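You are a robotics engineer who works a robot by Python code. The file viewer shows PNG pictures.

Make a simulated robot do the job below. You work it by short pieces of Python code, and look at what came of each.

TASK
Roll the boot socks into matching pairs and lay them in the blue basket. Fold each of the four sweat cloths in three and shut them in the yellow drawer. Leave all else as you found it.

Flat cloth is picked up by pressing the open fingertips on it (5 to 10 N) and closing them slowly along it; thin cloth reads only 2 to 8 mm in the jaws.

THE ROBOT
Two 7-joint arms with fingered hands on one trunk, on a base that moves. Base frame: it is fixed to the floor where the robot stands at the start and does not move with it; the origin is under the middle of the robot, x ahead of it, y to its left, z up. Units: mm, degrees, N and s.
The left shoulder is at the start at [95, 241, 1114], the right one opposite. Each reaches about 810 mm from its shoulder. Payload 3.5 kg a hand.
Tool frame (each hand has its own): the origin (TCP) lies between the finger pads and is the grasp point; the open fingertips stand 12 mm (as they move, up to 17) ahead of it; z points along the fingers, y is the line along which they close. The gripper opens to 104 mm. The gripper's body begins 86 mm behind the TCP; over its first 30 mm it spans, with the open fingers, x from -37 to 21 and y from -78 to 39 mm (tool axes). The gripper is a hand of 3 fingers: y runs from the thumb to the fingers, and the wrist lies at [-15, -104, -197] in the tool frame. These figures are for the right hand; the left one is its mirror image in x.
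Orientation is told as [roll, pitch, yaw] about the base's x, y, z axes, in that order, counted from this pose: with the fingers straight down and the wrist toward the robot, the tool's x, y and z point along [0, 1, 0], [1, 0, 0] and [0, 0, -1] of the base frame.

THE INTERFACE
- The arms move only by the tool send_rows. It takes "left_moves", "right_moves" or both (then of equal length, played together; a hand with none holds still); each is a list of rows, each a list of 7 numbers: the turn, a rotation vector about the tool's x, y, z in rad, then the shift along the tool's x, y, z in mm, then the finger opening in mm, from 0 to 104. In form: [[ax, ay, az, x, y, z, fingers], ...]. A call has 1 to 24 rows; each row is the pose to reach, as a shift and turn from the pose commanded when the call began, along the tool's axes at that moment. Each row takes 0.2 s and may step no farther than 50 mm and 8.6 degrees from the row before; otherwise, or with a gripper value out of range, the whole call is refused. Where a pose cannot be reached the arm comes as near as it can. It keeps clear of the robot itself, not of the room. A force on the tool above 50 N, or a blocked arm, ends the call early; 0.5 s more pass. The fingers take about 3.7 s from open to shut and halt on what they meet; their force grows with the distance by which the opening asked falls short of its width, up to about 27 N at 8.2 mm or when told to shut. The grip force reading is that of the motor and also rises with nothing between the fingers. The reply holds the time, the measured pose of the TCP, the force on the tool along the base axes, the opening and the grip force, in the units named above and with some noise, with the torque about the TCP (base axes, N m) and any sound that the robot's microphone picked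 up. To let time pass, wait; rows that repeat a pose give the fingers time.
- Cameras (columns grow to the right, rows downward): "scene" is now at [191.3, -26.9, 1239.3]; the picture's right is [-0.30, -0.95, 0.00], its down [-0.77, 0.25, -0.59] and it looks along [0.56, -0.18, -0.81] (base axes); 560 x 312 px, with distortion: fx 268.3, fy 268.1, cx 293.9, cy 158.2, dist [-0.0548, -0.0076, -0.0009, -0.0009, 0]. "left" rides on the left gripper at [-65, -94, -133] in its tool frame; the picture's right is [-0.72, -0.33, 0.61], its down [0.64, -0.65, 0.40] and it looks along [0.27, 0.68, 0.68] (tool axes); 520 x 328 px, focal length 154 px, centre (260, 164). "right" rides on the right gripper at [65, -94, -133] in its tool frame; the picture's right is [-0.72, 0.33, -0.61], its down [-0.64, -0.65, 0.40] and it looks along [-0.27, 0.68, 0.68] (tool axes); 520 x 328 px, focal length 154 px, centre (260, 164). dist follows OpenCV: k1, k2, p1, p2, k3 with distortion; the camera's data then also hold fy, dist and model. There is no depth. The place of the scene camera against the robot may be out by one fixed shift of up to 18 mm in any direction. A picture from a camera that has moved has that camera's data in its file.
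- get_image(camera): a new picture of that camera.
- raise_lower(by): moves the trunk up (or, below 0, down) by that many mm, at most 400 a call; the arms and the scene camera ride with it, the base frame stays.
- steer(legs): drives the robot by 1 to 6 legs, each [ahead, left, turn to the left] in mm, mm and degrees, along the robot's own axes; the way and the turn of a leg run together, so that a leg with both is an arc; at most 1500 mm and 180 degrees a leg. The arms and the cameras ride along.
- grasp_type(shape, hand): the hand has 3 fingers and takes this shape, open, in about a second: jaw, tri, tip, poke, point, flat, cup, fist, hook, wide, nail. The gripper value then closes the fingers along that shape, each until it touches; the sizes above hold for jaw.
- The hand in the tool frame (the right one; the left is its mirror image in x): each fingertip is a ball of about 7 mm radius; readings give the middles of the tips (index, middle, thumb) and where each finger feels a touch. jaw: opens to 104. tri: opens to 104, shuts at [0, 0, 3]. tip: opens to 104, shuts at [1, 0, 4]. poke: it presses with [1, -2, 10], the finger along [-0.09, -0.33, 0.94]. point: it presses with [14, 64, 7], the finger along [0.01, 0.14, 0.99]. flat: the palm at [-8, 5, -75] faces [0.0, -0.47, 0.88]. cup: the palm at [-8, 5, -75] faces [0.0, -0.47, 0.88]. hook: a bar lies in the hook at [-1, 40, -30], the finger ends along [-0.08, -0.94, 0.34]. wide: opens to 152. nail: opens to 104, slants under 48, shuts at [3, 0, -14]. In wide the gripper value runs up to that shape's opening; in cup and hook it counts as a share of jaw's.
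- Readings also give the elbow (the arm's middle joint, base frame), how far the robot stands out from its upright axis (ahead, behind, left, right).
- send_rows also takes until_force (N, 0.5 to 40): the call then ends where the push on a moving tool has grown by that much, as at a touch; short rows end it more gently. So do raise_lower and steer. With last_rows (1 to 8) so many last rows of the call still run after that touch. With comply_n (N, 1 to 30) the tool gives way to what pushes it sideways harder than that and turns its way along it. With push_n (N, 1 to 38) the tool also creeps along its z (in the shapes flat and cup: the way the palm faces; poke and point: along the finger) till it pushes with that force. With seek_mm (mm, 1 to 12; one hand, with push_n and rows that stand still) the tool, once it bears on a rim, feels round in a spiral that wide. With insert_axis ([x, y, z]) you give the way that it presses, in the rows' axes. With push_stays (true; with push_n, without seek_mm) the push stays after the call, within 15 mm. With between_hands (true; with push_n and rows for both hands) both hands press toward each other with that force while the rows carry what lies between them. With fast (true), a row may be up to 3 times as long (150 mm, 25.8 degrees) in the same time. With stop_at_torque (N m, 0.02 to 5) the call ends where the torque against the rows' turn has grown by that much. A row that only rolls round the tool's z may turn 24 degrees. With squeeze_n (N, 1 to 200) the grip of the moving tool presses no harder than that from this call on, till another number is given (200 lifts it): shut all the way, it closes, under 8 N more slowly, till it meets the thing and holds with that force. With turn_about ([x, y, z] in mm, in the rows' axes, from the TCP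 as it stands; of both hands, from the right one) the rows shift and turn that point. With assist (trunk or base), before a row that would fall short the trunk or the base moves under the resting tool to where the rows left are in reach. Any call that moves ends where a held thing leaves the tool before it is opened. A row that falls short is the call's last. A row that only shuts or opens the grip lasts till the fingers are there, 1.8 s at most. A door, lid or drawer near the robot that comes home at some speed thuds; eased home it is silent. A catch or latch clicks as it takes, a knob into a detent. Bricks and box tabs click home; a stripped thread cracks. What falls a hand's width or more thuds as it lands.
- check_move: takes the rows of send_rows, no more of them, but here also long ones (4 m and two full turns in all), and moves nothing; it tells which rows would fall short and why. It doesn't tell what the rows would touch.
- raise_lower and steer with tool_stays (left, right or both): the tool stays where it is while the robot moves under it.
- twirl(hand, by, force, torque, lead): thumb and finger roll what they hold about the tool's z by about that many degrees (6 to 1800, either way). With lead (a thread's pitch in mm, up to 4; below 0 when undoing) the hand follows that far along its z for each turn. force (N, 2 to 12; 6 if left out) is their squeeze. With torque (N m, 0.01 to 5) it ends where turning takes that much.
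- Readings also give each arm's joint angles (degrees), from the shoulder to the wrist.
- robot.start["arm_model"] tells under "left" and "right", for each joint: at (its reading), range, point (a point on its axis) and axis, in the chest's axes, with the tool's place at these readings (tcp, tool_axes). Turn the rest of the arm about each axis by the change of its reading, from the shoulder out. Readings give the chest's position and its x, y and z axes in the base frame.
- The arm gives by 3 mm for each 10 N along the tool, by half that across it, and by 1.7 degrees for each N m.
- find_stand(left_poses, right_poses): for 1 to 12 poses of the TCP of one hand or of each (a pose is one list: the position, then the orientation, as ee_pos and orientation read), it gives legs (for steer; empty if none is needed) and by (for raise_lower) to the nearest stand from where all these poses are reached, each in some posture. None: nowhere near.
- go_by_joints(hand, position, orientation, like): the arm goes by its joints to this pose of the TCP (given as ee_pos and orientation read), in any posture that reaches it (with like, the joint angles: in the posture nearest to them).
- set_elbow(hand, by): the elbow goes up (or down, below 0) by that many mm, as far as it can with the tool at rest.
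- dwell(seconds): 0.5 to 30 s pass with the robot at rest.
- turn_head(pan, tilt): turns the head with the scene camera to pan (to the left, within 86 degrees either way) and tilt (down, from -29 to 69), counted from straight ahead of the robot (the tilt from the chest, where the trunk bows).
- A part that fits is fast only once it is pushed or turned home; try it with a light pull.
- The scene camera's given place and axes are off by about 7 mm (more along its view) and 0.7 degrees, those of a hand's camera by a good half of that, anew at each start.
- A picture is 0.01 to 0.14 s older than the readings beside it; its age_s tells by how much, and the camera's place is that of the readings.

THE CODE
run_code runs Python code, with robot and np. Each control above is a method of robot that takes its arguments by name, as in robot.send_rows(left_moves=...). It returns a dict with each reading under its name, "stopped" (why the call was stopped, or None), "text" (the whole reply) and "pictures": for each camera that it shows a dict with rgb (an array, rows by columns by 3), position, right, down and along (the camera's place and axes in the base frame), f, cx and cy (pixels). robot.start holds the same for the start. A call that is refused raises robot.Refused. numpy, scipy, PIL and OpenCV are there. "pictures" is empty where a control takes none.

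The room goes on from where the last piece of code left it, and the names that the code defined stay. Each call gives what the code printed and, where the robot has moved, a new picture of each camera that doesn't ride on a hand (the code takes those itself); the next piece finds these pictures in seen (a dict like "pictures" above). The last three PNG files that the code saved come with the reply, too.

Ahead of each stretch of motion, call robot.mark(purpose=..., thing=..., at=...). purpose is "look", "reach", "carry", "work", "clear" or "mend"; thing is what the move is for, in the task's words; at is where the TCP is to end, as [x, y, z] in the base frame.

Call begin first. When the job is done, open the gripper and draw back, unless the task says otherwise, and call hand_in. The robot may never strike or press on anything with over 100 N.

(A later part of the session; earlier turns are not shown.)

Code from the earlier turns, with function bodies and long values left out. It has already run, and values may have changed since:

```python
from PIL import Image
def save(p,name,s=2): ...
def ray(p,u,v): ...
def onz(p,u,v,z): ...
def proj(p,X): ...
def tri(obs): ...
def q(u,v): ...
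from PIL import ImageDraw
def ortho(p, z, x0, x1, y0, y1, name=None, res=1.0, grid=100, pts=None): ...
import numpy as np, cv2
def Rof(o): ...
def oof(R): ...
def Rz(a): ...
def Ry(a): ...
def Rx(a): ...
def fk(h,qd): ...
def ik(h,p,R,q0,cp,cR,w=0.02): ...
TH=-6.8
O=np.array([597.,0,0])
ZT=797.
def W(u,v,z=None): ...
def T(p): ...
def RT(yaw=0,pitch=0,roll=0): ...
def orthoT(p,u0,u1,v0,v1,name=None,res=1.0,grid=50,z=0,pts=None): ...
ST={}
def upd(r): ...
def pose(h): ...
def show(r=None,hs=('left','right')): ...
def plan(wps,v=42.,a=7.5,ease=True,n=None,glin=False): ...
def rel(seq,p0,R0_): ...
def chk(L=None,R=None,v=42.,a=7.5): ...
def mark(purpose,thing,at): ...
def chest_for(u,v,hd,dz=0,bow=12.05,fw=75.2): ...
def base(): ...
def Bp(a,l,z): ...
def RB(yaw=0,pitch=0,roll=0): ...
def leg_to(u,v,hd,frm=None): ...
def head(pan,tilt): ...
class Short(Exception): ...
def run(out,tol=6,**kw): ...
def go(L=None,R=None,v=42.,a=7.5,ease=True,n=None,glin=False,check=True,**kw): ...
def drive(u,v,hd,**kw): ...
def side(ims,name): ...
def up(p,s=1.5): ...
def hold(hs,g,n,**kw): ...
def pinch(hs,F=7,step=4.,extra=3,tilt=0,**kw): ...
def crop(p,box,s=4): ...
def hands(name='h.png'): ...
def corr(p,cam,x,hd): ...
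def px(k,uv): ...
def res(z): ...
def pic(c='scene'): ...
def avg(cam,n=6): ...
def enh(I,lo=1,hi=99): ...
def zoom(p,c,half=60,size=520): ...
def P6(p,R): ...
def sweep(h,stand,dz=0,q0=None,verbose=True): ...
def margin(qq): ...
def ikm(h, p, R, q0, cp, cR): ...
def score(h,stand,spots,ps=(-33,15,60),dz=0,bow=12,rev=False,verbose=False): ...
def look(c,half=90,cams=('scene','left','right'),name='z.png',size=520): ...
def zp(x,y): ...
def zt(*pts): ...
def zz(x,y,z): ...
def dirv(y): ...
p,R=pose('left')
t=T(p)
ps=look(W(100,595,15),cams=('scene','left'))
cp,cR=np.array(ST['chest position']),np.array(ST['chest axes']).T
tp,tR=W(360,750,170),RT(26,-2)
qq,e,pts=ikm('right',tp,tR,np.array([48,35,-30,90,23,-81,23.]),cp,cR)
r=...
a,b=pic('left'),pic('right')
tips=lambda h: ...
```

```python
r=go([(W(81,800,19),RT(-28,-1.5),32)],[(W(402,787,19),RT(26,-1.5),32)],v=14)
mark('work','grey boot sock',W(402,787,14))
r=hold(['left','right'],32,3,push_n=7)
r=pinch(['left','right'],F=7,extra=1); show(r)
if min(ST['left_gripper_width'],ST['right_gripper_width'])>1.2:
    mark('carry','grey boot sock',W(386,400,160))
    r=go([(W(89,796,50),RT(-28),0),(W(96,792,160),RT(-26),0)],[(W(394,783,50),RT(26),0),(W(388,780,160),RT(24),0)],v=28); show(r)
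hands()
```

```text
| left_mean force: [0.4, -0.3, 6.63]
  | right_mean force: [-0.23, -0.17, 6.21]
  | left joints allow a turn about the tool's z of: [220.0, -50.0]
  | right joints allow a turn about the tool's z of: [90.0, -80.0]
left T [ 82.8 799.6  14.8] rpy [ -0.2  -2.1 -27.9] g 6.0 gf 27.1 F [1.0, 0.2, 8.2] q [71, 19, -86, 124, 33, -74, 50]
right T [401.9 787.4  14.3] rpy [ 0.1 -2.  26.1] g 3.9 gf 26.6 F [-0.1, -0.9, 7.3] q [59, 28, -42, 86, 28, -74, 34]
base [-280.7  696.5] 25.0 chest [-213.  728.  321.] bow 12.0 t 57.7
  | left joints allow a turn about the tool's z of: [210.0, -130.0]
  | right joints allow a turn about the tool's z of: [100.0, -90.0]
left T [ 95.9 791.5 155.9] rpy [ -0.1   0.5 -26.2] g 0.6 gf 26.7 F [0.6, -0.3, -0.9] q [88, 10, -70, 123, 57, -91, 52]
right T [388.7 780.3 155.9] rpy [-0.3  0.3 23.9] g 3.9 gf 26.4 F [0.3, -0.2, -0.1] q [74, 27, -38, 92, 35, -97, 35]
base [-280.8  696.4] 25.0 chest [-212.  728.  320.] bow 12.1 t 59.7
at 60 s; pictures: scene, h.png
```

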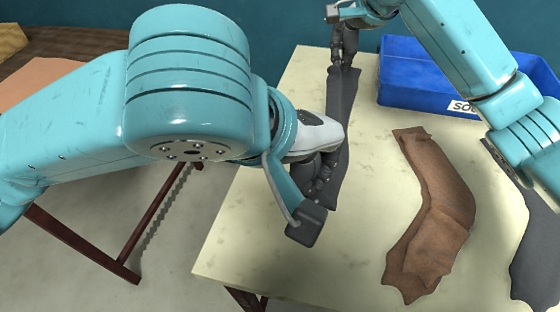

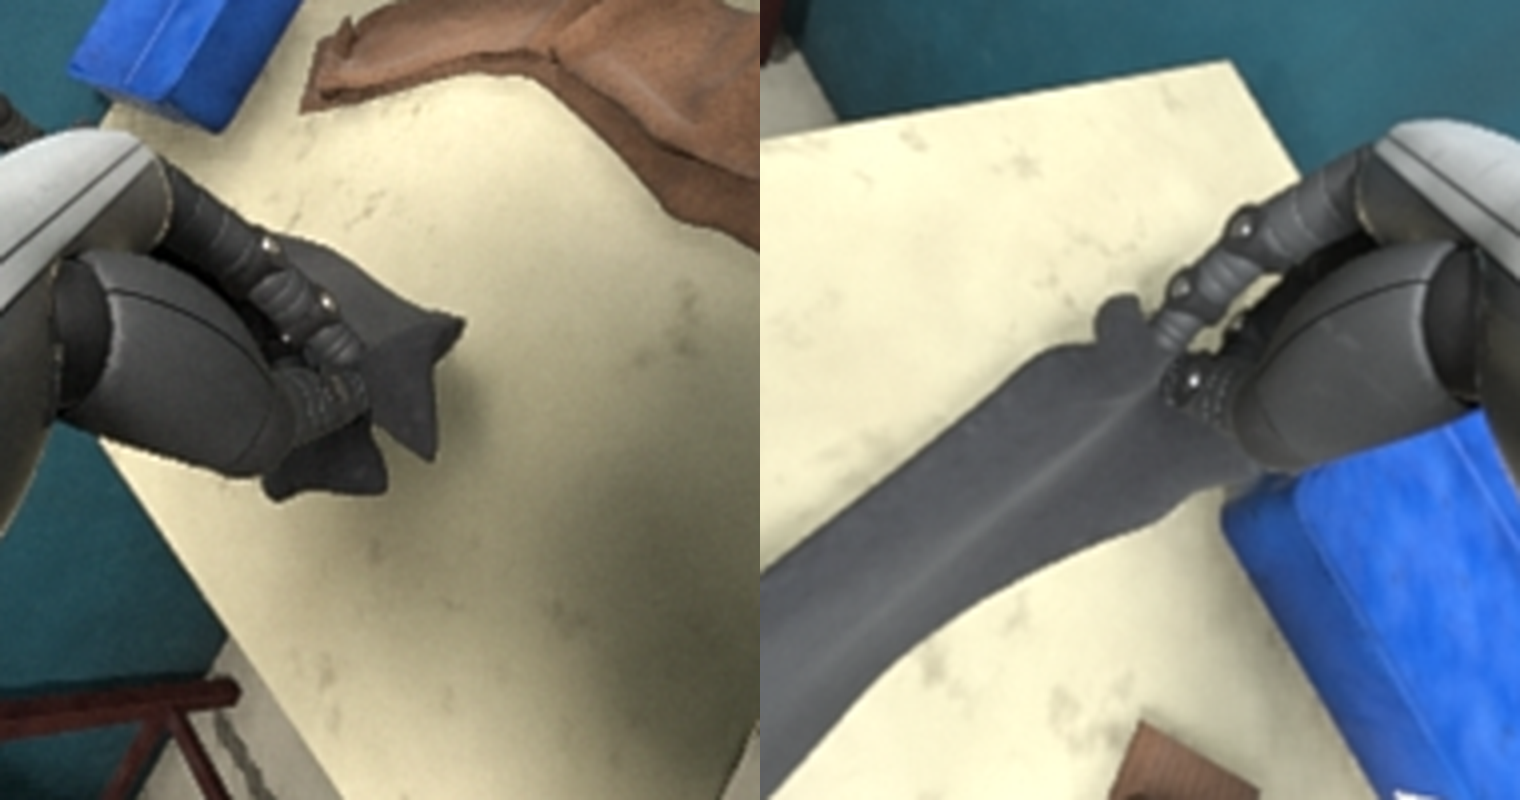

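```python
r=drive(-280,262,25); show(r)
arc=[(-88,124),(-53,97),(-18,60),(0,27)]
Lw=[(W(90,421+v,z),RT(-28,-1),0) for v,z in arc]; Rw=[(W(389,399+v,z),RT(26,-1),0) for v,z in arc]
r=go(Lw,Rw,v=19); show(r)
a,b=pic('left'),pic('right'); side([up(a),up(b)],'h.png'); c=pic()
side([orthoT(p,0,520,240,590,res=0.75,z=7) for p in (c,a,b)],'o1.png')
```

```text
left T [100.1 359.1 155.8] rpy [ -0.1   0.5 -25.9] g 0.6 gf 26.1 F [0.1, -0.6, 0.0] q [88, 11, -70, 123, 57, -91, 52]
right T [392.6 349.5 155.4] rpy [-0.3  0.3 24.2] g 3.9 gf 27.4 F [-0.7, -0.2, -0.1] q [74, 27, -38, 92, 35, -97, 35]
base [-277.1  263.6] 25.5 chest [-208.  294.  320.] bow 12.1 t 63.3
  | left joints allow a turn about the tool's z of: [210.0, -120.0]
  | right joints allow a turn about the tool's z of: [80.0, -80.0]
left T [ 89.7 421.   26.5] rpy [  0.2  -0.8 -27.8] g 0.6 gf 27.1 F [-0.2, -0.9, 0.0] q [72, 28, -81, 127, 41, -72, 42]
right T [389.2 398.6  26.6] rpy [ 0.  -1.  25.9] g 3.9 gf 26.8 F [0.1, 0.2, 0.8] q [62, 21, -43, 84, 24, -79, 37]
base [-277.   263.3] 25.5 chest [-208.  294.  320.] bow 12.1 t 66.3
at 66 s; pictures: scene, h.png, o1.png
```

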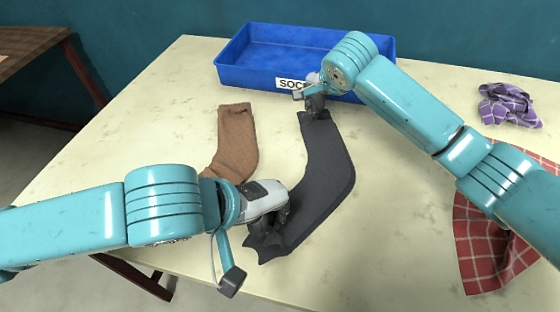

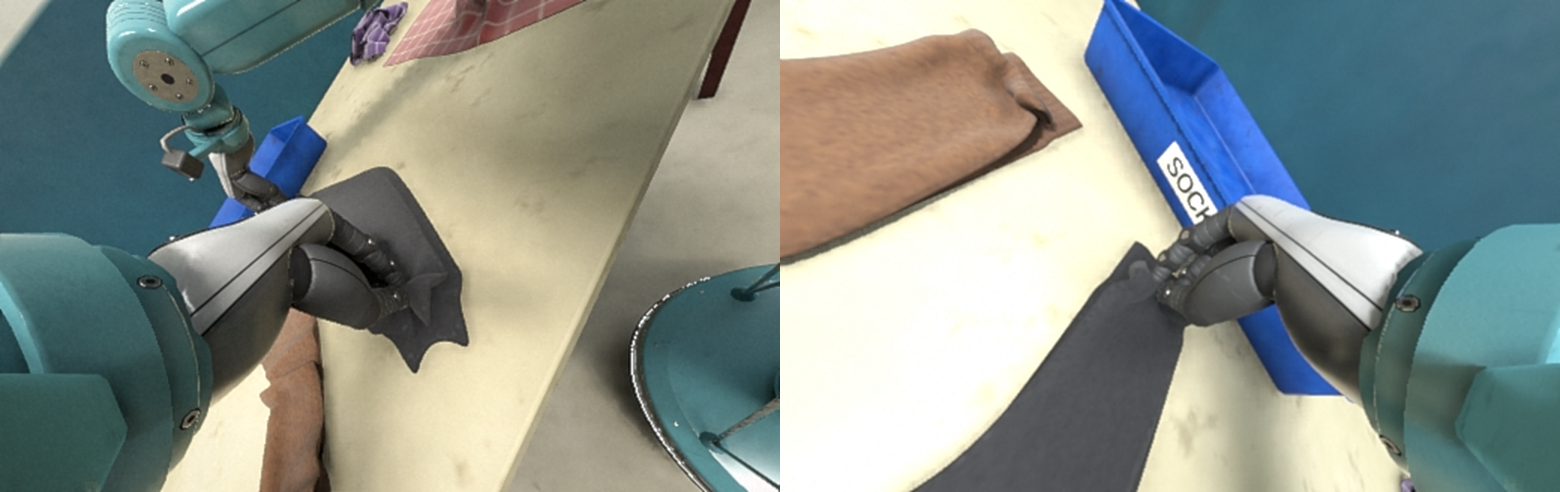

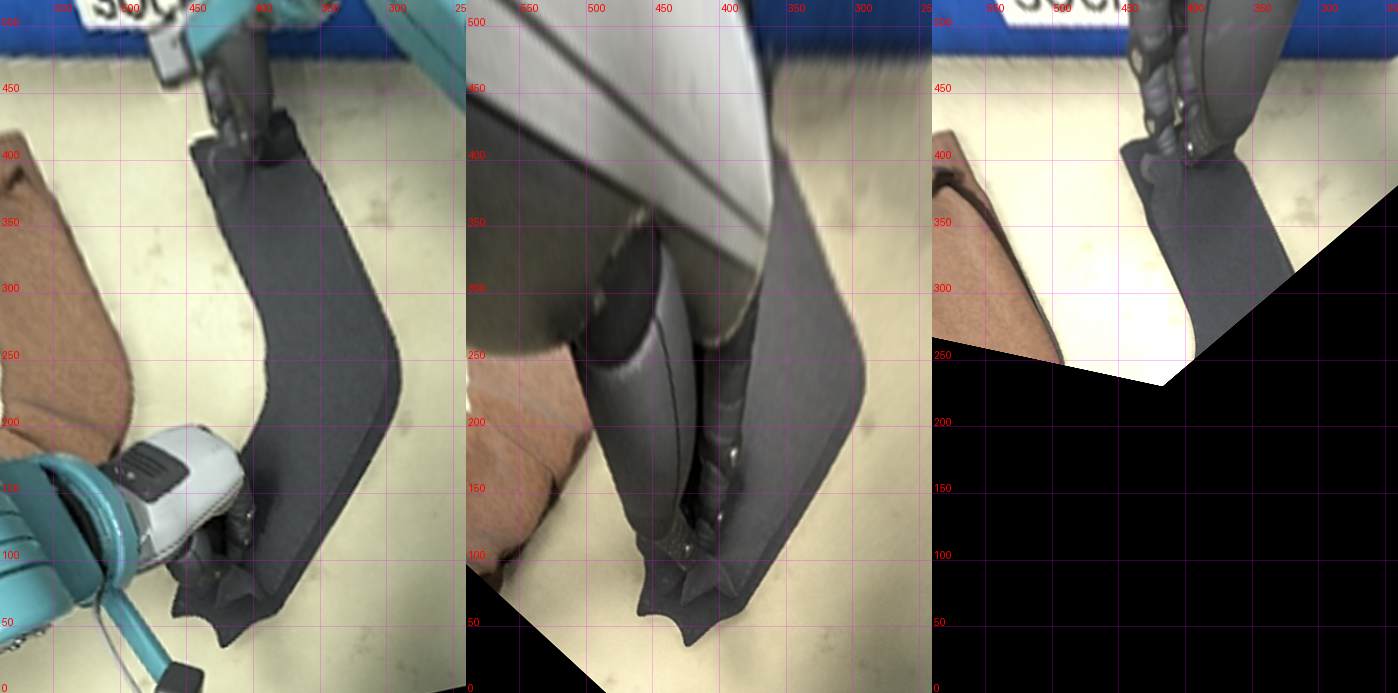

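```python
mark('clear','grey boot sock',W(80,426,200))
r=go([(W(79,427,26),RT(-28,-1),20)],[(W(399,404,26),RT(26,-1),20)],n=4,ease=False,glin=True,check=False)
r=upd(robot.raise_lower(by=170)); show(r)
if r['stopped'] or min(T(pose(h)[0])[2] for h in('left','right'))<120: raise Short('not lifted')
a,b=pic('left'),pic('right'); side([up(a),up(b)],'h.png'); c=pic()
side([orthoT(p,0,520,240,590,res=0.75,z=9) for p in (c,a,b)],'o1.png')
print(ST['trunk travel left (down, up)'],ST['stands out'])
```

```text
left T [ 79.9 427.1 195.3] rpy [ -0.2  -1.1 -28.4] g 19.5 gf 0.1 F [0.1, 0.0, -0.4] q [54, 27, -66, 119, 43, -74, 25]
right T [399.3 404.2 194.9] rpy [ 0.1 -1.  26. ] g 18.6 gf 0.0 F [0.0, -0.2, 0.0] q [58, 8, -29, 60, 15, -72, 21]
base [-276.9  263.3] 25.5 chest [-252.  272.  490.] bow 4.1 t 70.4
[-381.0, 373.0] [730.0, 240.0, 420.0, 340.0]
at 70 s; pictures: scene, h.png, o1.png
```

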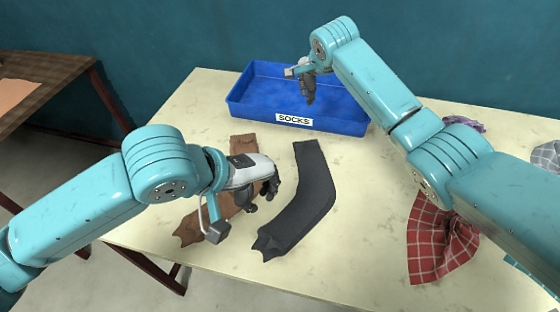

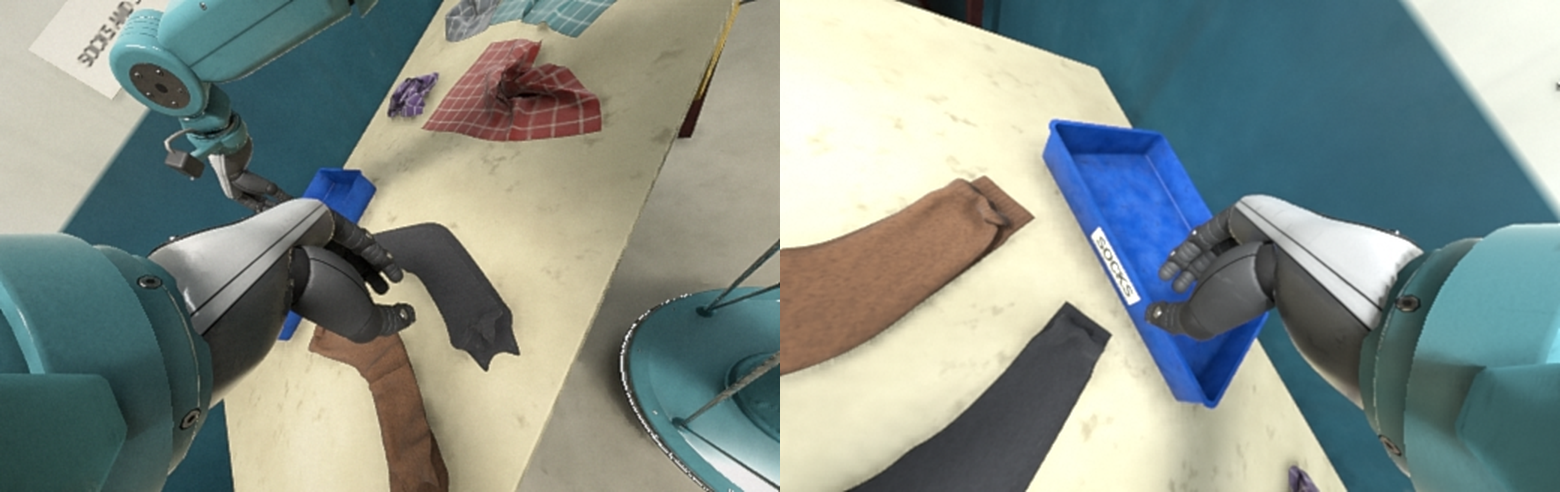

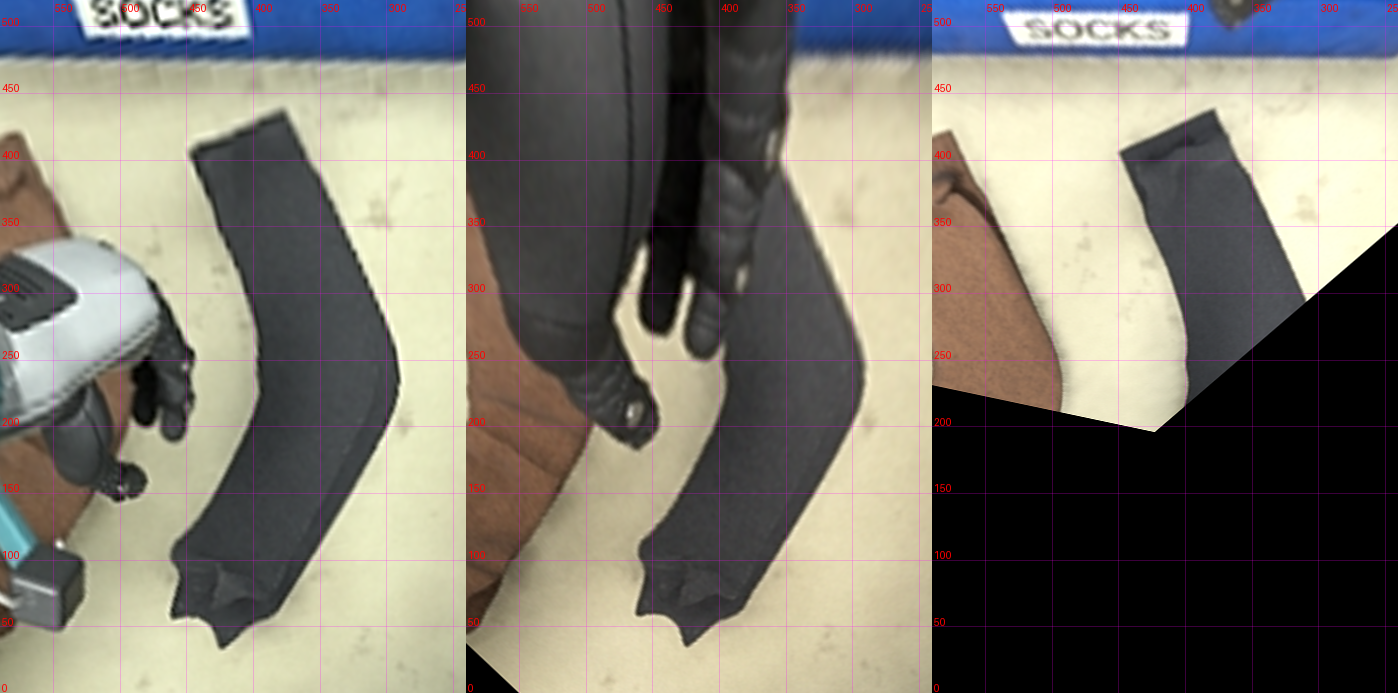

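```python
def score(h,stand,spots,ps=(-33,15,65),verbose=False):
    cp,cR=chest_for(*stand,dz=169,bow=4.1,fw=26); m=99; near=999
    for u,v,y in spots:
        qq=np.array([50,30,-50,100,20,-80,20.])
        for p in ps:
            d=(p-ps[0])*0.5
            qq,e,pts=ikm(h,W(u+d*np.cos(np.radians(y)),v+d*np.sin(np.radians(y)),35),RT(y,p),qq,cp,cR)
            m=min(m,margin(qq)-max(0,e-1)); w=pts[5]; near=min(near,np.hypot(w[0],max(0,abs(w[1])-110)))
            if verbose: print(u,y,p,qq.round().astype(int).tolist(),round(e,1),'wr',w.round(),'elz',round((cR@pts[3]+cp)[2]-ZT))
            if m<-5 and not verbose: return m,near
    return m,near
out=[]
sp=[(70,433,-28),(150,395,-28),(150,395,15)]
for hd in (-45,-30,-15,0):
    for u in(-220,-270,-320):
        for v in (100,175,250,325,400):
            m,nr=score('left',(u,v,hd),sp)
            if m>0: out.append((round(m),round(nr),u,v,hd,round(score('left',(u,v,hd),[(55,633,-28),(130,595,0)])[0])))
for o in sorted(out,reverse=True)[:20]: print(o)
```

```text
(21, 213, -270, 175, -15, -26)
(21, 191, -220, 175, 0, 3)
(20, 239, -320, 175, -30, -45)
(19, 222, -320, 250, -30, -39)
(19, 198, -270, 250, -15, -59)
(15, 194, -270, 175, -30, -35)
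(15, 158, -320, 400, -45, -36)
(14, 167, -220, 175, -15, -16)
(13, 200, -320, 325, -45, -19)
(13, 168, -270, 325, -30, 16)
(12, 206, -320, 325, -30, -51)
(12, 172, -270, 250, -30, -32)
(12, 148, -220, 250, -15, -48)
(12, 126, -270, 400, -30, -51)
(12, 81, -220, 400, -30, 7)
(11, 143, -220, 325, -15, 15)
(10, 151, -220, 175, -30, -27)
(9, 114, -270, 400, -45, -18)
(7, 155, -270, 325, -45, -22)
(7, 136, -220, 325, -30, -32)
at 70 s; pictures: none, as the robot has not moved
```

```python
mark('reach','grey boot socks',W(78,426,45))
r=drive(-270,200,-15,tool_stays='left'); show(r)
Lw=[(W(80,426,120),RT(-28,-1.5),36),(W(79,425,48),RT(-28,-1.5),36)]
Rw=[(W(240,40,150),RT(15,-12),20),(W(160,200,55),RT(35,-25),20)]
r=go(Lw,Rw); show(r)
head(30,52)
a,b=avg('left'),avg('right'); side([up(a),up(b)],'h.png')
side([enh(orthoT(a,0,160,350,510,res=0.3,z=7,grid=20,pts=tips('left'))),enh(zoom(b,W(90,420,15),90,533))],'o1.png')
```

```text
| cut short: leg 1
left T [ 79.3 426.  196.5] rpy [ -0.2  -1.4 -28.3] g 19.5 gf 0.0 F [0.7, -0.8, -0.2] q [38, 63, -53, 141, 40, -67, 40]
right T [412.7 105.9 196.2] rpy [ 0.1 -1.1  4. ] g 18.6 gf 0.0 F [0.2, -0.6, 0.2] q [58, 8, -29, 61, 15, -72, 21]
base [-262.2  223.9] 3.4 chest [-241.  228.  490.] bow 4.1 t 74.0
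  | left joints allow a turn about the tool's z of: [250.0, -110.0]
  | right joints allow a turn about the tool's z of: [20.0, -50.0]
left T [ 78.7 425.7  47.6] rpy [ -0.2  -1.4 -27.8] g 35.1 gf 0.0 F [0.0, -0.1, 0.0] q [22, 55, -60, 122, 18, -48, 39]
right T [159.5 200.8  54.8] rpy [  0.2 -24.9  34.9] g 18.6 gf 0.1 F [0.4, 0.8, -0.6] q [2, 20, -36, 108, 2, -33, 15]
base [-262.2  224. ] 3.4 chest [-241.  229.  490.] bow 4.1 t 77.2
at 79 s; pictures: scene, h.png, o1.png
```

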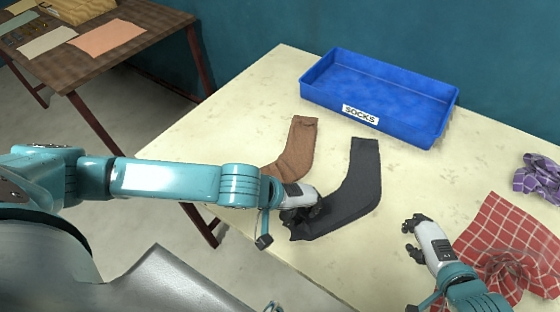

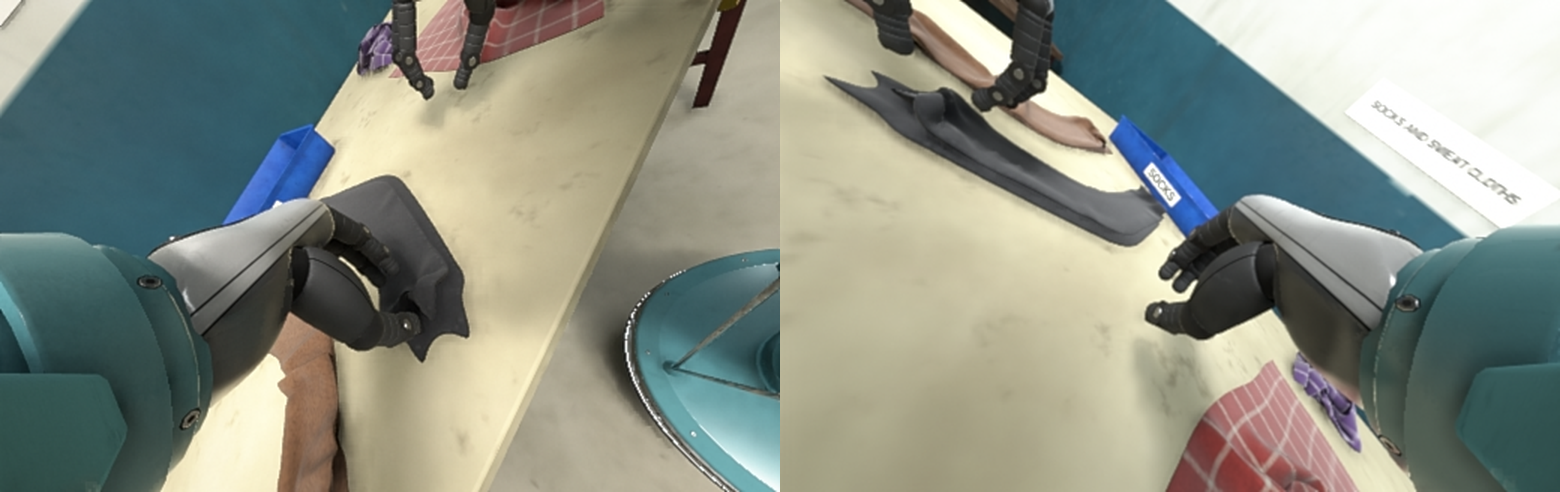

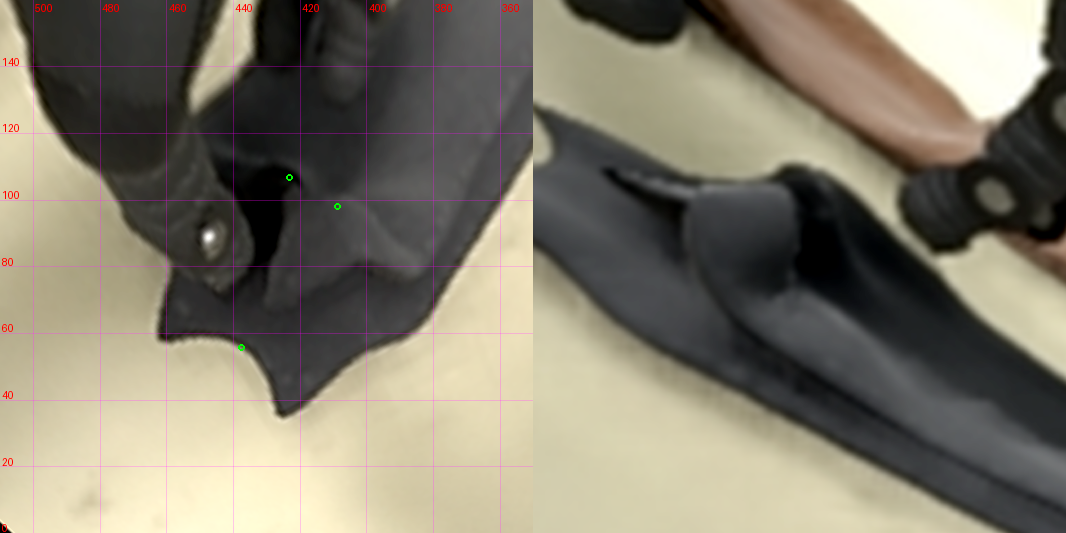

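```python
def drive(u,v,hd,**kw):
    r=upd(robot.steer(legs=[leg_to(u,v,hd)],**kw))
    if r['stopped'] or 'cut short' in r['text']: show(r); raise Short('drive stopped')
    return r
org=np.array([57,437.]); yw=-28
def S_(x,z,p,g,y=None,lat=0):
    y=yw if y is None else y
    return (W(*(org+x*dirv(yw)+lat*dirv(yw+90)),z),RT(y,p),g)
print(chk([S_(34,18,-2,48),S_(55,65,15,0),S_(100,65,45,0),S_(125,40,65,0),S_(160,70,60,20),S_(110,70,10,50),S_(85,28,-33,50),S_(130,65,20,0),S_(170,40,68,0)]))
print(score('left',(-262,224,3.4),sp,verbose=True))
```

```text
left hand would fall short: row 7, 8, 23, 24 (row 7: the arm is stretched; short by 24.0 mm and 3.0 degrees; the last pose is in reach with the trunk moved by -250.0 mm; with assist the robot looks for a place from which the rows are in reach)
left fingertips at the last pose, as now bent (base frame): [[846.0, 322.0, 813.0], [856.0, 335.0, 813.0], [835.0, 337.0, 860.0]]
70 -28 -33 [-22, 40, -22, 111, 12, 0, 12] 0.0 wr [ 184.  303. -334.] elz 263
70 -28 15 [25, 42, -53, 113, 33, -70, 23] 0.0 wr [ 320.  215. -215.] elz 272
70 -28 65 [64, 9, -91, 47, 76, -93, 11] 0.0 wr [ 501.  106. -242.] elz 336
150 -28 -33 [-4, 34, -31, 103, 9, -8, 16] 0.0 wr [ 261.  261. -329.] elz 230
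150 -28 15 [30, 24, -43, 94, 31, -75, 10] 0.0 wr [ 397.  173. -210.] elz 241
150 -28 65 [66, -11, -81, 12, 66, -90, -6] 39.2 wr [ 536.   77. -216.] elz 357
150 15 -33 [13, 28, -65, 103, -52, -73, 94] 0.0 wr [ 226.  122. -331.] elz 215
150 15 15 [32, 26, -50, 97, 18, -84, 59] 0.0 wr [ 383.  156. -211.] elz 248
150 15 65 [65, 1, -61, 11, 67, -90, 20] 28.8 wr [ 558.  201. -220.] elz 354
(np.float64(-28.07197522541162), np.float64(226.00426024760603))
at 79 s; pictures: scene
```

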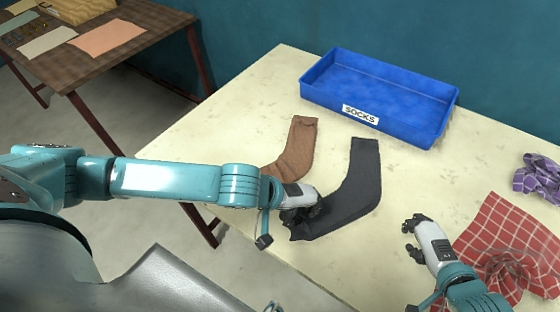

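```python
r=drive(-255,205,-14,tool_stays='both'); show(r)
print(chk([S_(34,18,-2,48),S_(55,65,15,0),S_(100,65,45,0),S_(125,40,65,0),S_(160,70,60,20),S_(110,70,10,50),S_(85,28,-33,50),S_(130,65,20,0),S_(170,40,68,0)]).split('\n')[0])
r=go([S_(35,36,-4,48),S_(35,20,-4,48)],v=10,ease=False)
mark('work','grey boot socks',S_(35,16,0,0)[0])
r=hold(['left'],48,3,push_n=7)
r=pinch(['left'],F=7,extra=1,step=5); show(r,['left'])
def sideview(c,half=110,cam='right',size=600,gam=0.6):
    # upright virtual view from a hand camera toward c
    p=avg(cam); o=p['position']; al=np.array(c)-o; d=np.linalg.norm(al); al/=d
    ri=np.cross(al,[0,0,1.]); ri/=np.linalg.norm(ri); dn=np.cross(al,ri)
    g=(np.arange(size)-size/2+.5)/size*2*half
    X=np.array(c)+g[None,:,None]*ri+g[size//5:size-size//5,None,None]*dn
    uv=proj(p,X.reshape(-1,3)).astype(np.float32).reshape(X.shape[0],size,2)
    im=cv2.remap(p['rgb'],uv[...,0],uv[...,1],cv2.INTER_LANCZOS4)
    return Image.fromarray((255*(im/255.)**gam).astype(np.uint8)),p
def obs(c,half=110,name='z.png'):
    I,pr=sideview(c,half,size=760); pl=avg('left'); psn=avg('scene')
    g=lambda J:Image.fromarray((255*(np.asarray(J)/255.)**0.6).astype(np.uint8))
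    side([I,g(zoom(pl,c,half,456)),g(zoom(psn,c,half,456))],name); return pr,pl,psn
_=obs(S_(50,20,0,0)[0])
```

```text
left T [ 79.6 426.2  47.8] rpy [  0.1  -1.5 -27.9] g 35.1 gf 0.1 F [0.0, -0.1, -0.5] q [-5, 77, -50, 131, -9, -42, 77]
right T [160.4 201.3  55.1] rpy [  0.1 -24.8  34.9] g 18.6 gf 0.1 F [0.4, 0.7, 0.0] q [16, 9, -52, 94, 9, -32, 7]
base [-259.1  207.6] -13.9 chest [-234.  202.  490.] bow 4.1 t 81.8
every row is in reach
  | left_mean force: [-0.28, -0.05, 6.35]
  | right_mean force: [0.47, 0.54, -0.24]
  | left joints allow a turn about the tool's z of: [30.0, -130.0]
left T [ 88.7 419.9  15.2] rpy [  0.   -4.4 -28. ] g 6.3 gf 27.1 F [-0.4, 0.4, 6.6] q [-6, 71, -50, 123, -16, -38, 78]
base [-259.1  207.6] -13.9 chest [-235.  202.  490.] bow 4.1 t 88.9
at 90 s; pictures: scene, z.png
```

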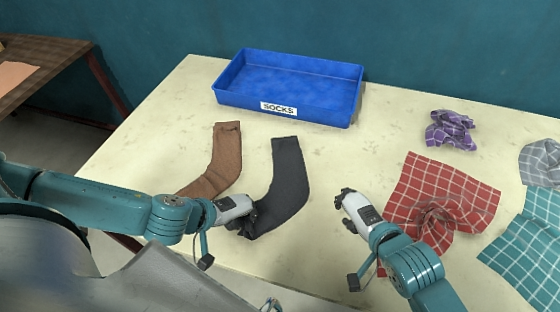

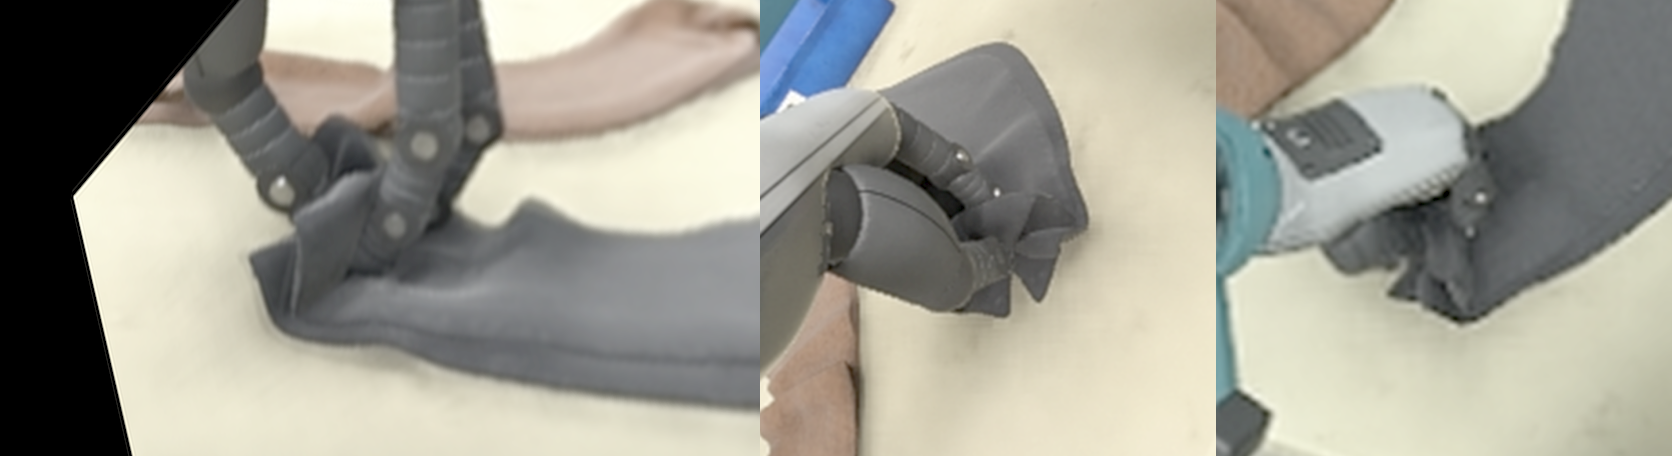

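```python
mark('work','grey boot socks',S_(112,42,0,0)[0])
r=go([S_(44,48,10,0),S_(78,62,38,0),S_(112,42,66,0)],v=20); show(r,['left'])
_=obs(S_(90,25,0,0)[0])
```

```text
| left joints allow a turn about the tool's z of: [40.0, -80.0]
left T [155.  383.7  39.1] rpy [ -0.   66.2 -27.9] g 4.2 gf 26.3 F [1.6, 2.3, 0.6] q [50, 28, -64, 61, 62, -103, 15]
base [-259.1  207.6] -13.9 chest [-235.  202.  490.] bow 4.1 t 92.3
at 92 s; pictures: scene, z.png
```

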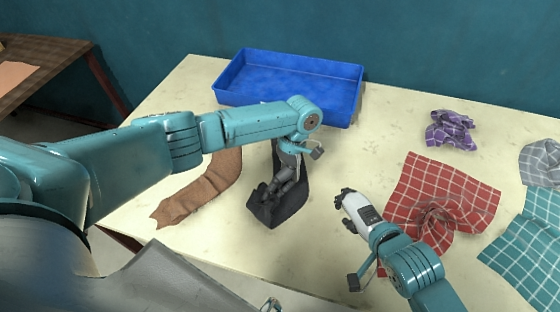

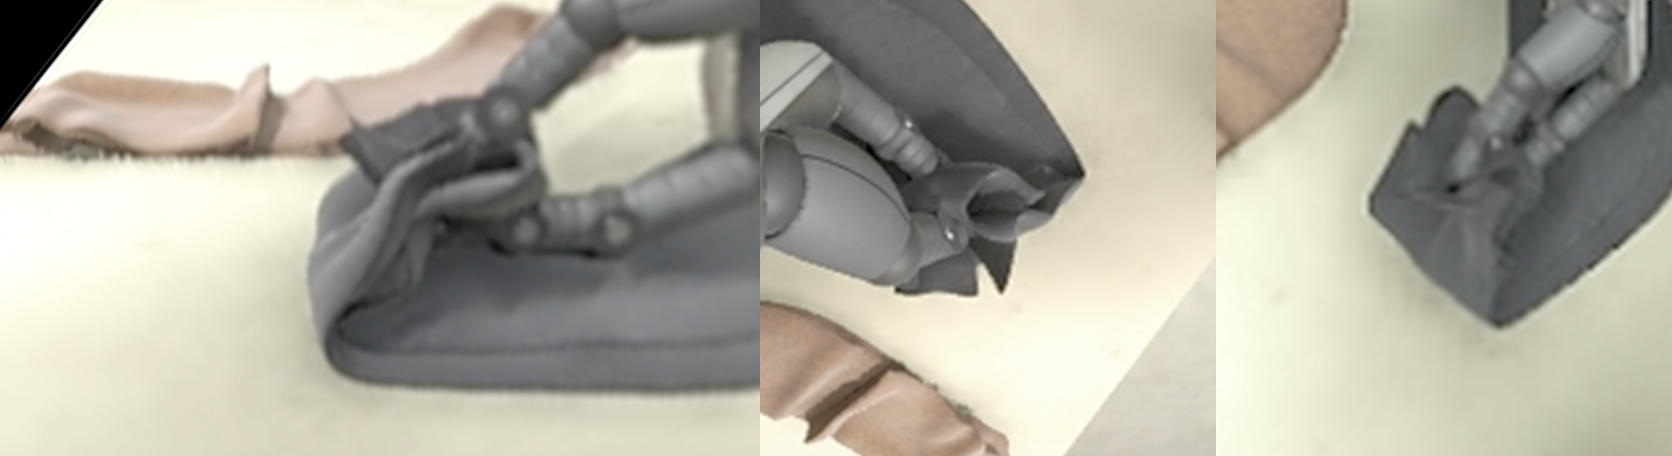

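```python
r=go([S_(122,42,66,0),S_(126,48,64,24)],n=5,ease=False,glin=True)
r=go([S_(158,58,58,26),S_(160,95,40,45),S_(110,100,0,56)],v=30); show(r,['left'])
pr,pl,psn=obs(S_(100,20,0,0)[0])
def orthoS(p,x0,x1,w,z,res=0.35,pts=None,gam=0.6):
    xs=x1-(np.arange(int((x1-x0)/res))+.5)*res; ls=w-(np.arange(int(2*w/res))+.5)*res
    UV=org+xs[:,None,None]*dirv(yw)+ls[None,:,None]*dirv(yw+90)
    X=np.concatenate([UV,np.full(UV.shape[:2]+(1,),ZT+z)],2).reshape(-1,3)@Rz(TH).T+O
    uv=proj(p,X).astype(np.float32).reshape(len(xs),len(ls),2)
    im=cv2.remap(p['rgb'],uv[...,0],uv[...,1],cv2.INTER_LANCZOS4); I=Image.fromarray((255*(im/255.)**gam).astype(np.uint8)); d=ImageDraw.Draw(I,'RGBA')
    for x in range(int(np.ceil(x0/20)*20),int(x1),20): d.line([(0,(x1-x)/res),(I.width,(x1-x)/res)],fill=(255,0,255,50)); d.text((2,(x1-x)/res-11),str(x),fill=(255,0,0,255))
    for l in range(int(np.ceil(-w/20)*20),int(w),20): d.line([((w-l)/res,0),((w-l)/res,I.height)],fill=(255,0,255,50)); d.text(((w-l)/res+2,2),str(l),fill=(255,0,0,255))
    return I
side([orthoS(p,20,220,90,15) for p in (pl,psn)],'o1.png')
```

```text
| left joints allow a turn about the tool's z of: [230.0, -70.0]
left T [153.5 384.8  99.9] rpy [ -0.2  -0.2 -28. ] g 53.7 gf 0.0 F [0.1, -0.8, -0.3] q [17, 71, -50, 130, 21, -52, 55]
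base [-259.1  207.6] -13.9 chest [-235.  202.  489.] bow 4.1 t 96.5
at 97 s; pictures: scene, z.png, o1.png
```

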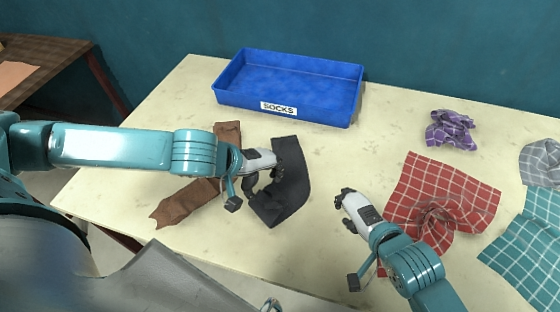

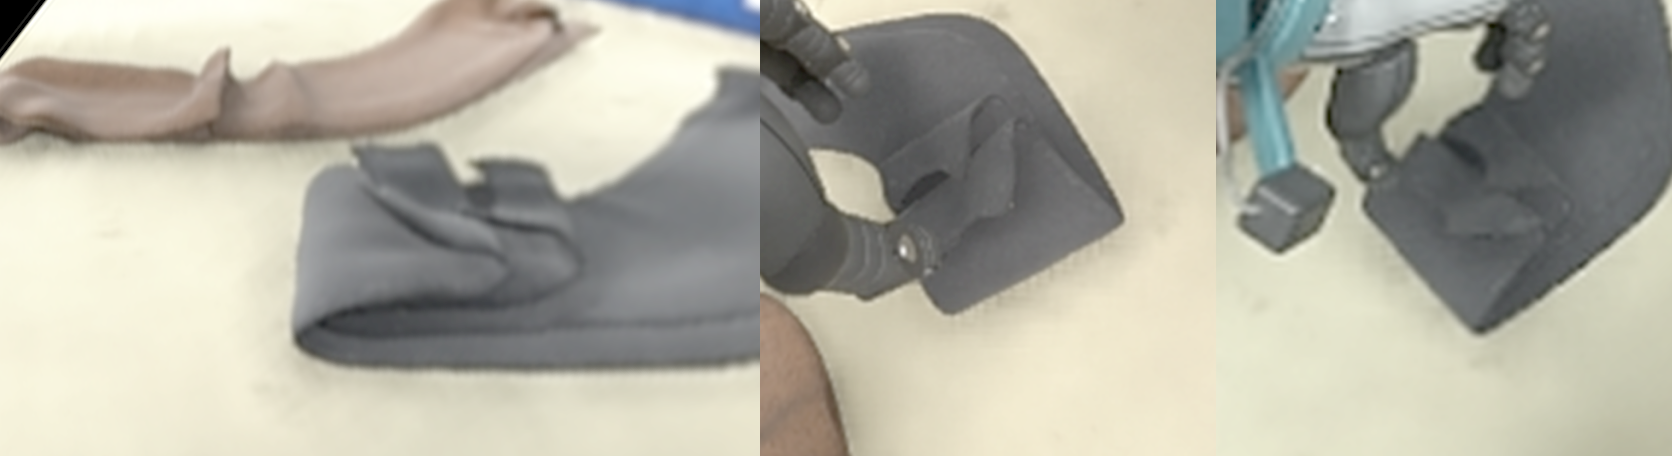

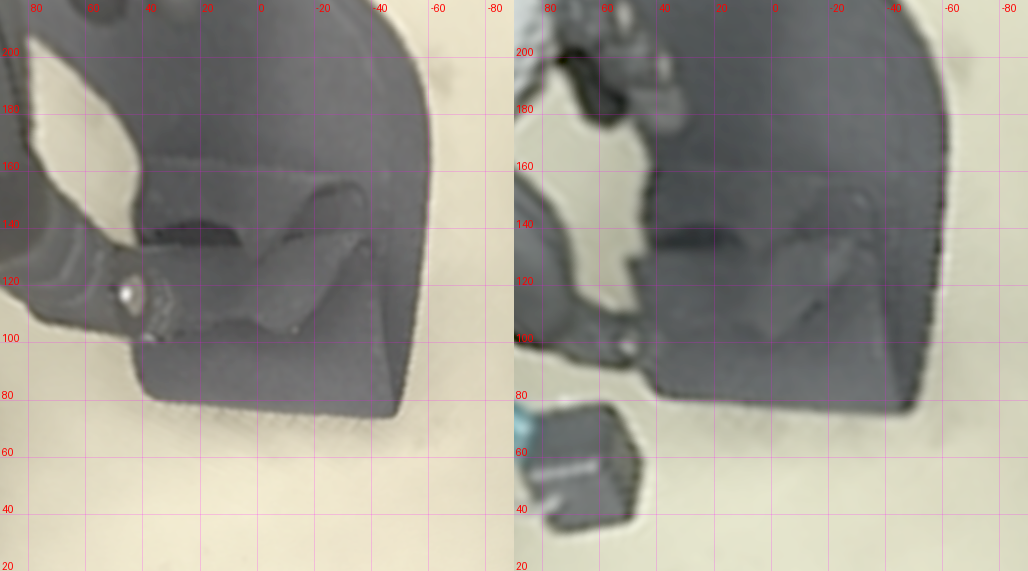

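```python
r=go([S_(117,50,-5,98,lat=-2),S_(117,19.5,-5,98,lat=-2)],v=22)
r=go([S_(88,21,-9,34,lat=-2)],n=13,ease=False,glin=True); show(r,['left'])
pr,pl,psn=obs(S_(100,20,0,0)[0])
```

```text
| left joints allow a turn about the tool's z of: [40.0, -130.0]
left T [134.4 394.4  20.7] rpy [  0.3  -9.2 -28. ] g 33.9 gf 0.0 F [-1.0, -0.4, 0.0] q [-2, 64, -46, 119, -13, -36, 71]
base [-259.1  207.6] -13.9 chest [-235.  202.  490.] bow 4.1 t 101.0
at 102 s; pictures: scene, z.png
```

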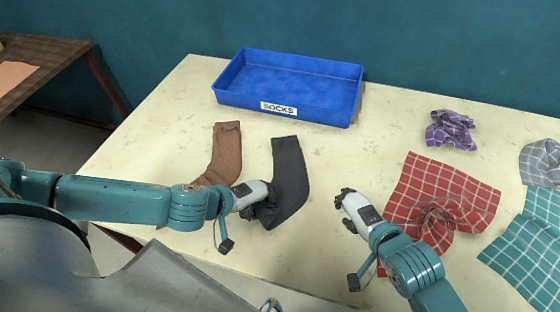

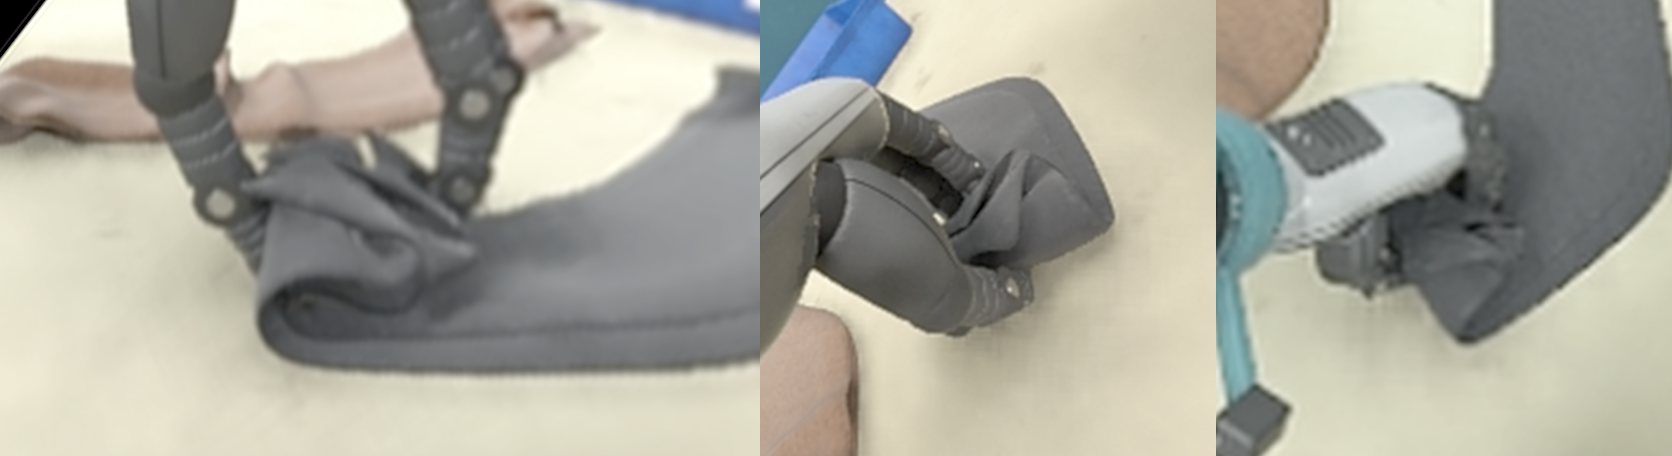

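```python
r=go([S_(86,19,-9,14,lat=-2)],n=5,ease=False,glin=True); show(r,['left'])
r=go([S_(88,42,10,14,lat=-2),S_(98,52,42,14,lat=-2),S_(116,42,72,14,lat=-2)],v=20,a=8); show(r,['left'])
pr,pl,psn=obs(S_(100,20,0,0)[0])
```

```text
| left joints allow a turn about the tool's z of: [40.0, -130.0]
left T [132.3 394.6  19.5] rpy [  0.   -8.9 -28. ] g 16.8 gf 0.0 F [-0.4, -0.6, -0.6] q [-3, 64, -46, 119, -13, -36, 71]
base [-259.1  207.6] -13.9 chest [-235.  202.  490.] bow 4.1 t 103.0
  | left joints allow a turn about the tool's z of: [30.0, -70.0]
left T [158.6 379.9  43.4] rpy [ -1.2  71.7 -29. ] g 13.2 gf 0.0 F [0.7, 2.0, 3.7] q [54, 22, -66, 49, 64, -105, 10]
base [-259.1  207.6] -13.9 chest [-235.  202.  490.] bow 4.1 t 106.3
at 107 s; pictures: scene, z.png
```

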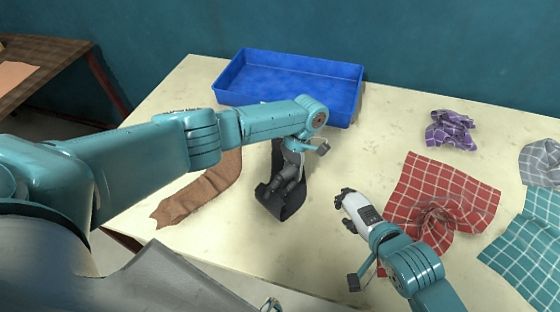

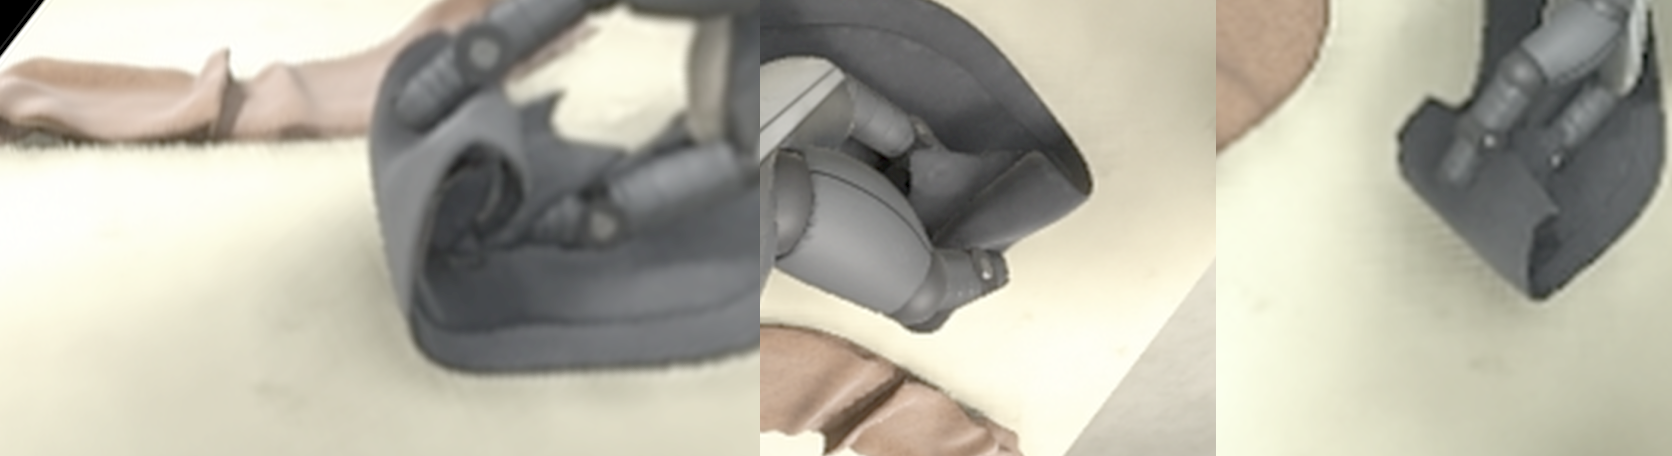

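```python
def TH_(x,z,p,g,y=None,lat=0):
    w=S_(x,z,p,g,y,lat); return (w[0]-w[1]@np.array([0,-(g/2+8),2.5]),w[1],g)
r=go([TH_(120,56,60,18,lat=-2),TH_(132,50,40,30,lat=-2),TH_(144,43,22,46,lat=-2),TH_(156,38,12,60,lat=-2)],v=14,a=7,glin=True); show(r,['left'])
pr,pl,psn=obs(S_(140,20,0,0)[0])
```

```text
| left joints allow a turn about the tool's z of: [110.0, -90.0]
left T [226.6 344.6  30.8] rpy [  0.   12.3 -28.2] g 58.8 gf 0.1 F [-0.2, 1.1, -0.6] q [35, 48, -57, 100, 38, -60, 34]
base [-259.1  207.6] -13.9 chest [-235.  202.  490.] bow 4.1 t 109.2
at 109 s; pictures: scene, z.png
```

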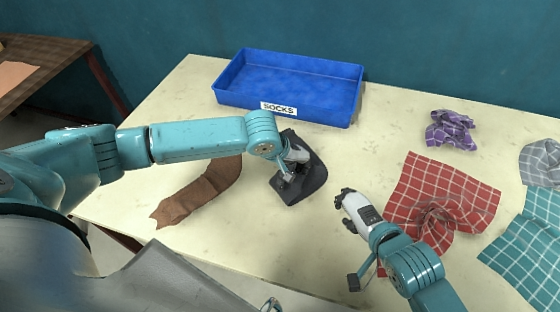

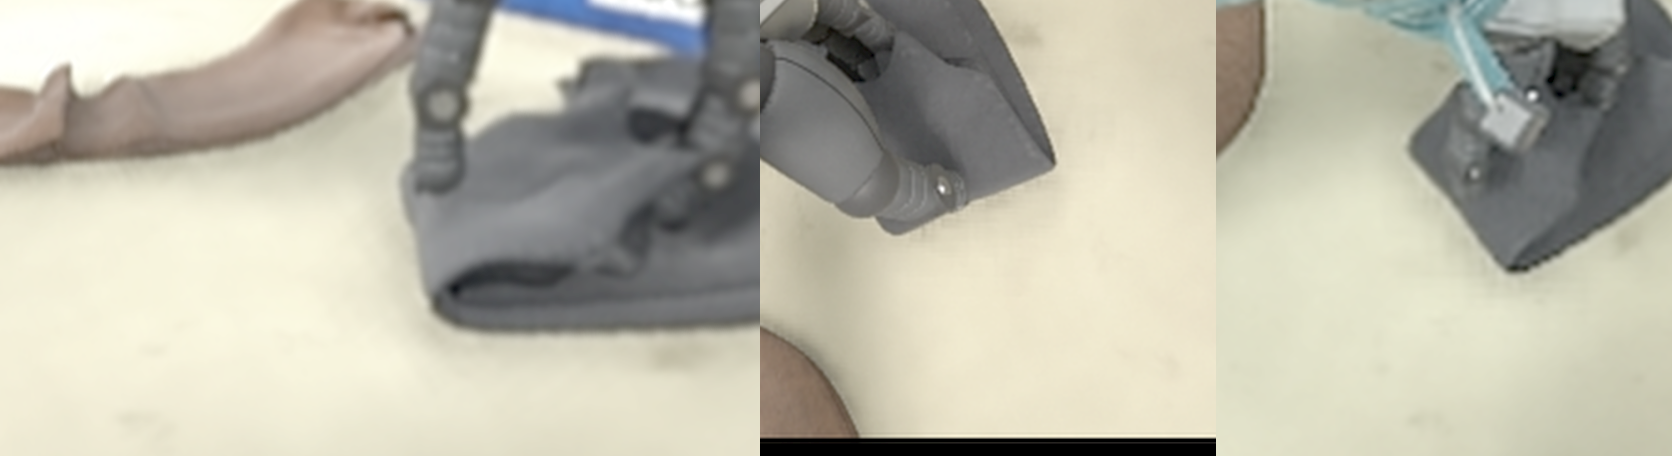

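```python
r=go([S_(190,70,8,60),S_(130,115,0,60)],v=30); show(r,['left'])
pr,pl,psn=obs(S_(190,20,0,0)[0],half=120)
side([orthoS(p,110,380,130,15,res=0.45) for p in (pl,psn)],'o1.png')
```

```text
| left joints allow a turn about the tool's z of: [220.0, -70.0]
left T [171.4 375.8 115.1] rpy [  0.2  -0.3 -27.8] g 59.1 gf 0.0 F [0.0, 0.3, -0.3] q [23, 69, -51, 130, 25, -55, 53]
base [-259.1  207.6] -13.9 chest [-235.  202.  490.] bow 4.1 t 110.9
at 111 s; pictures: scene, z.png, o1.png
```

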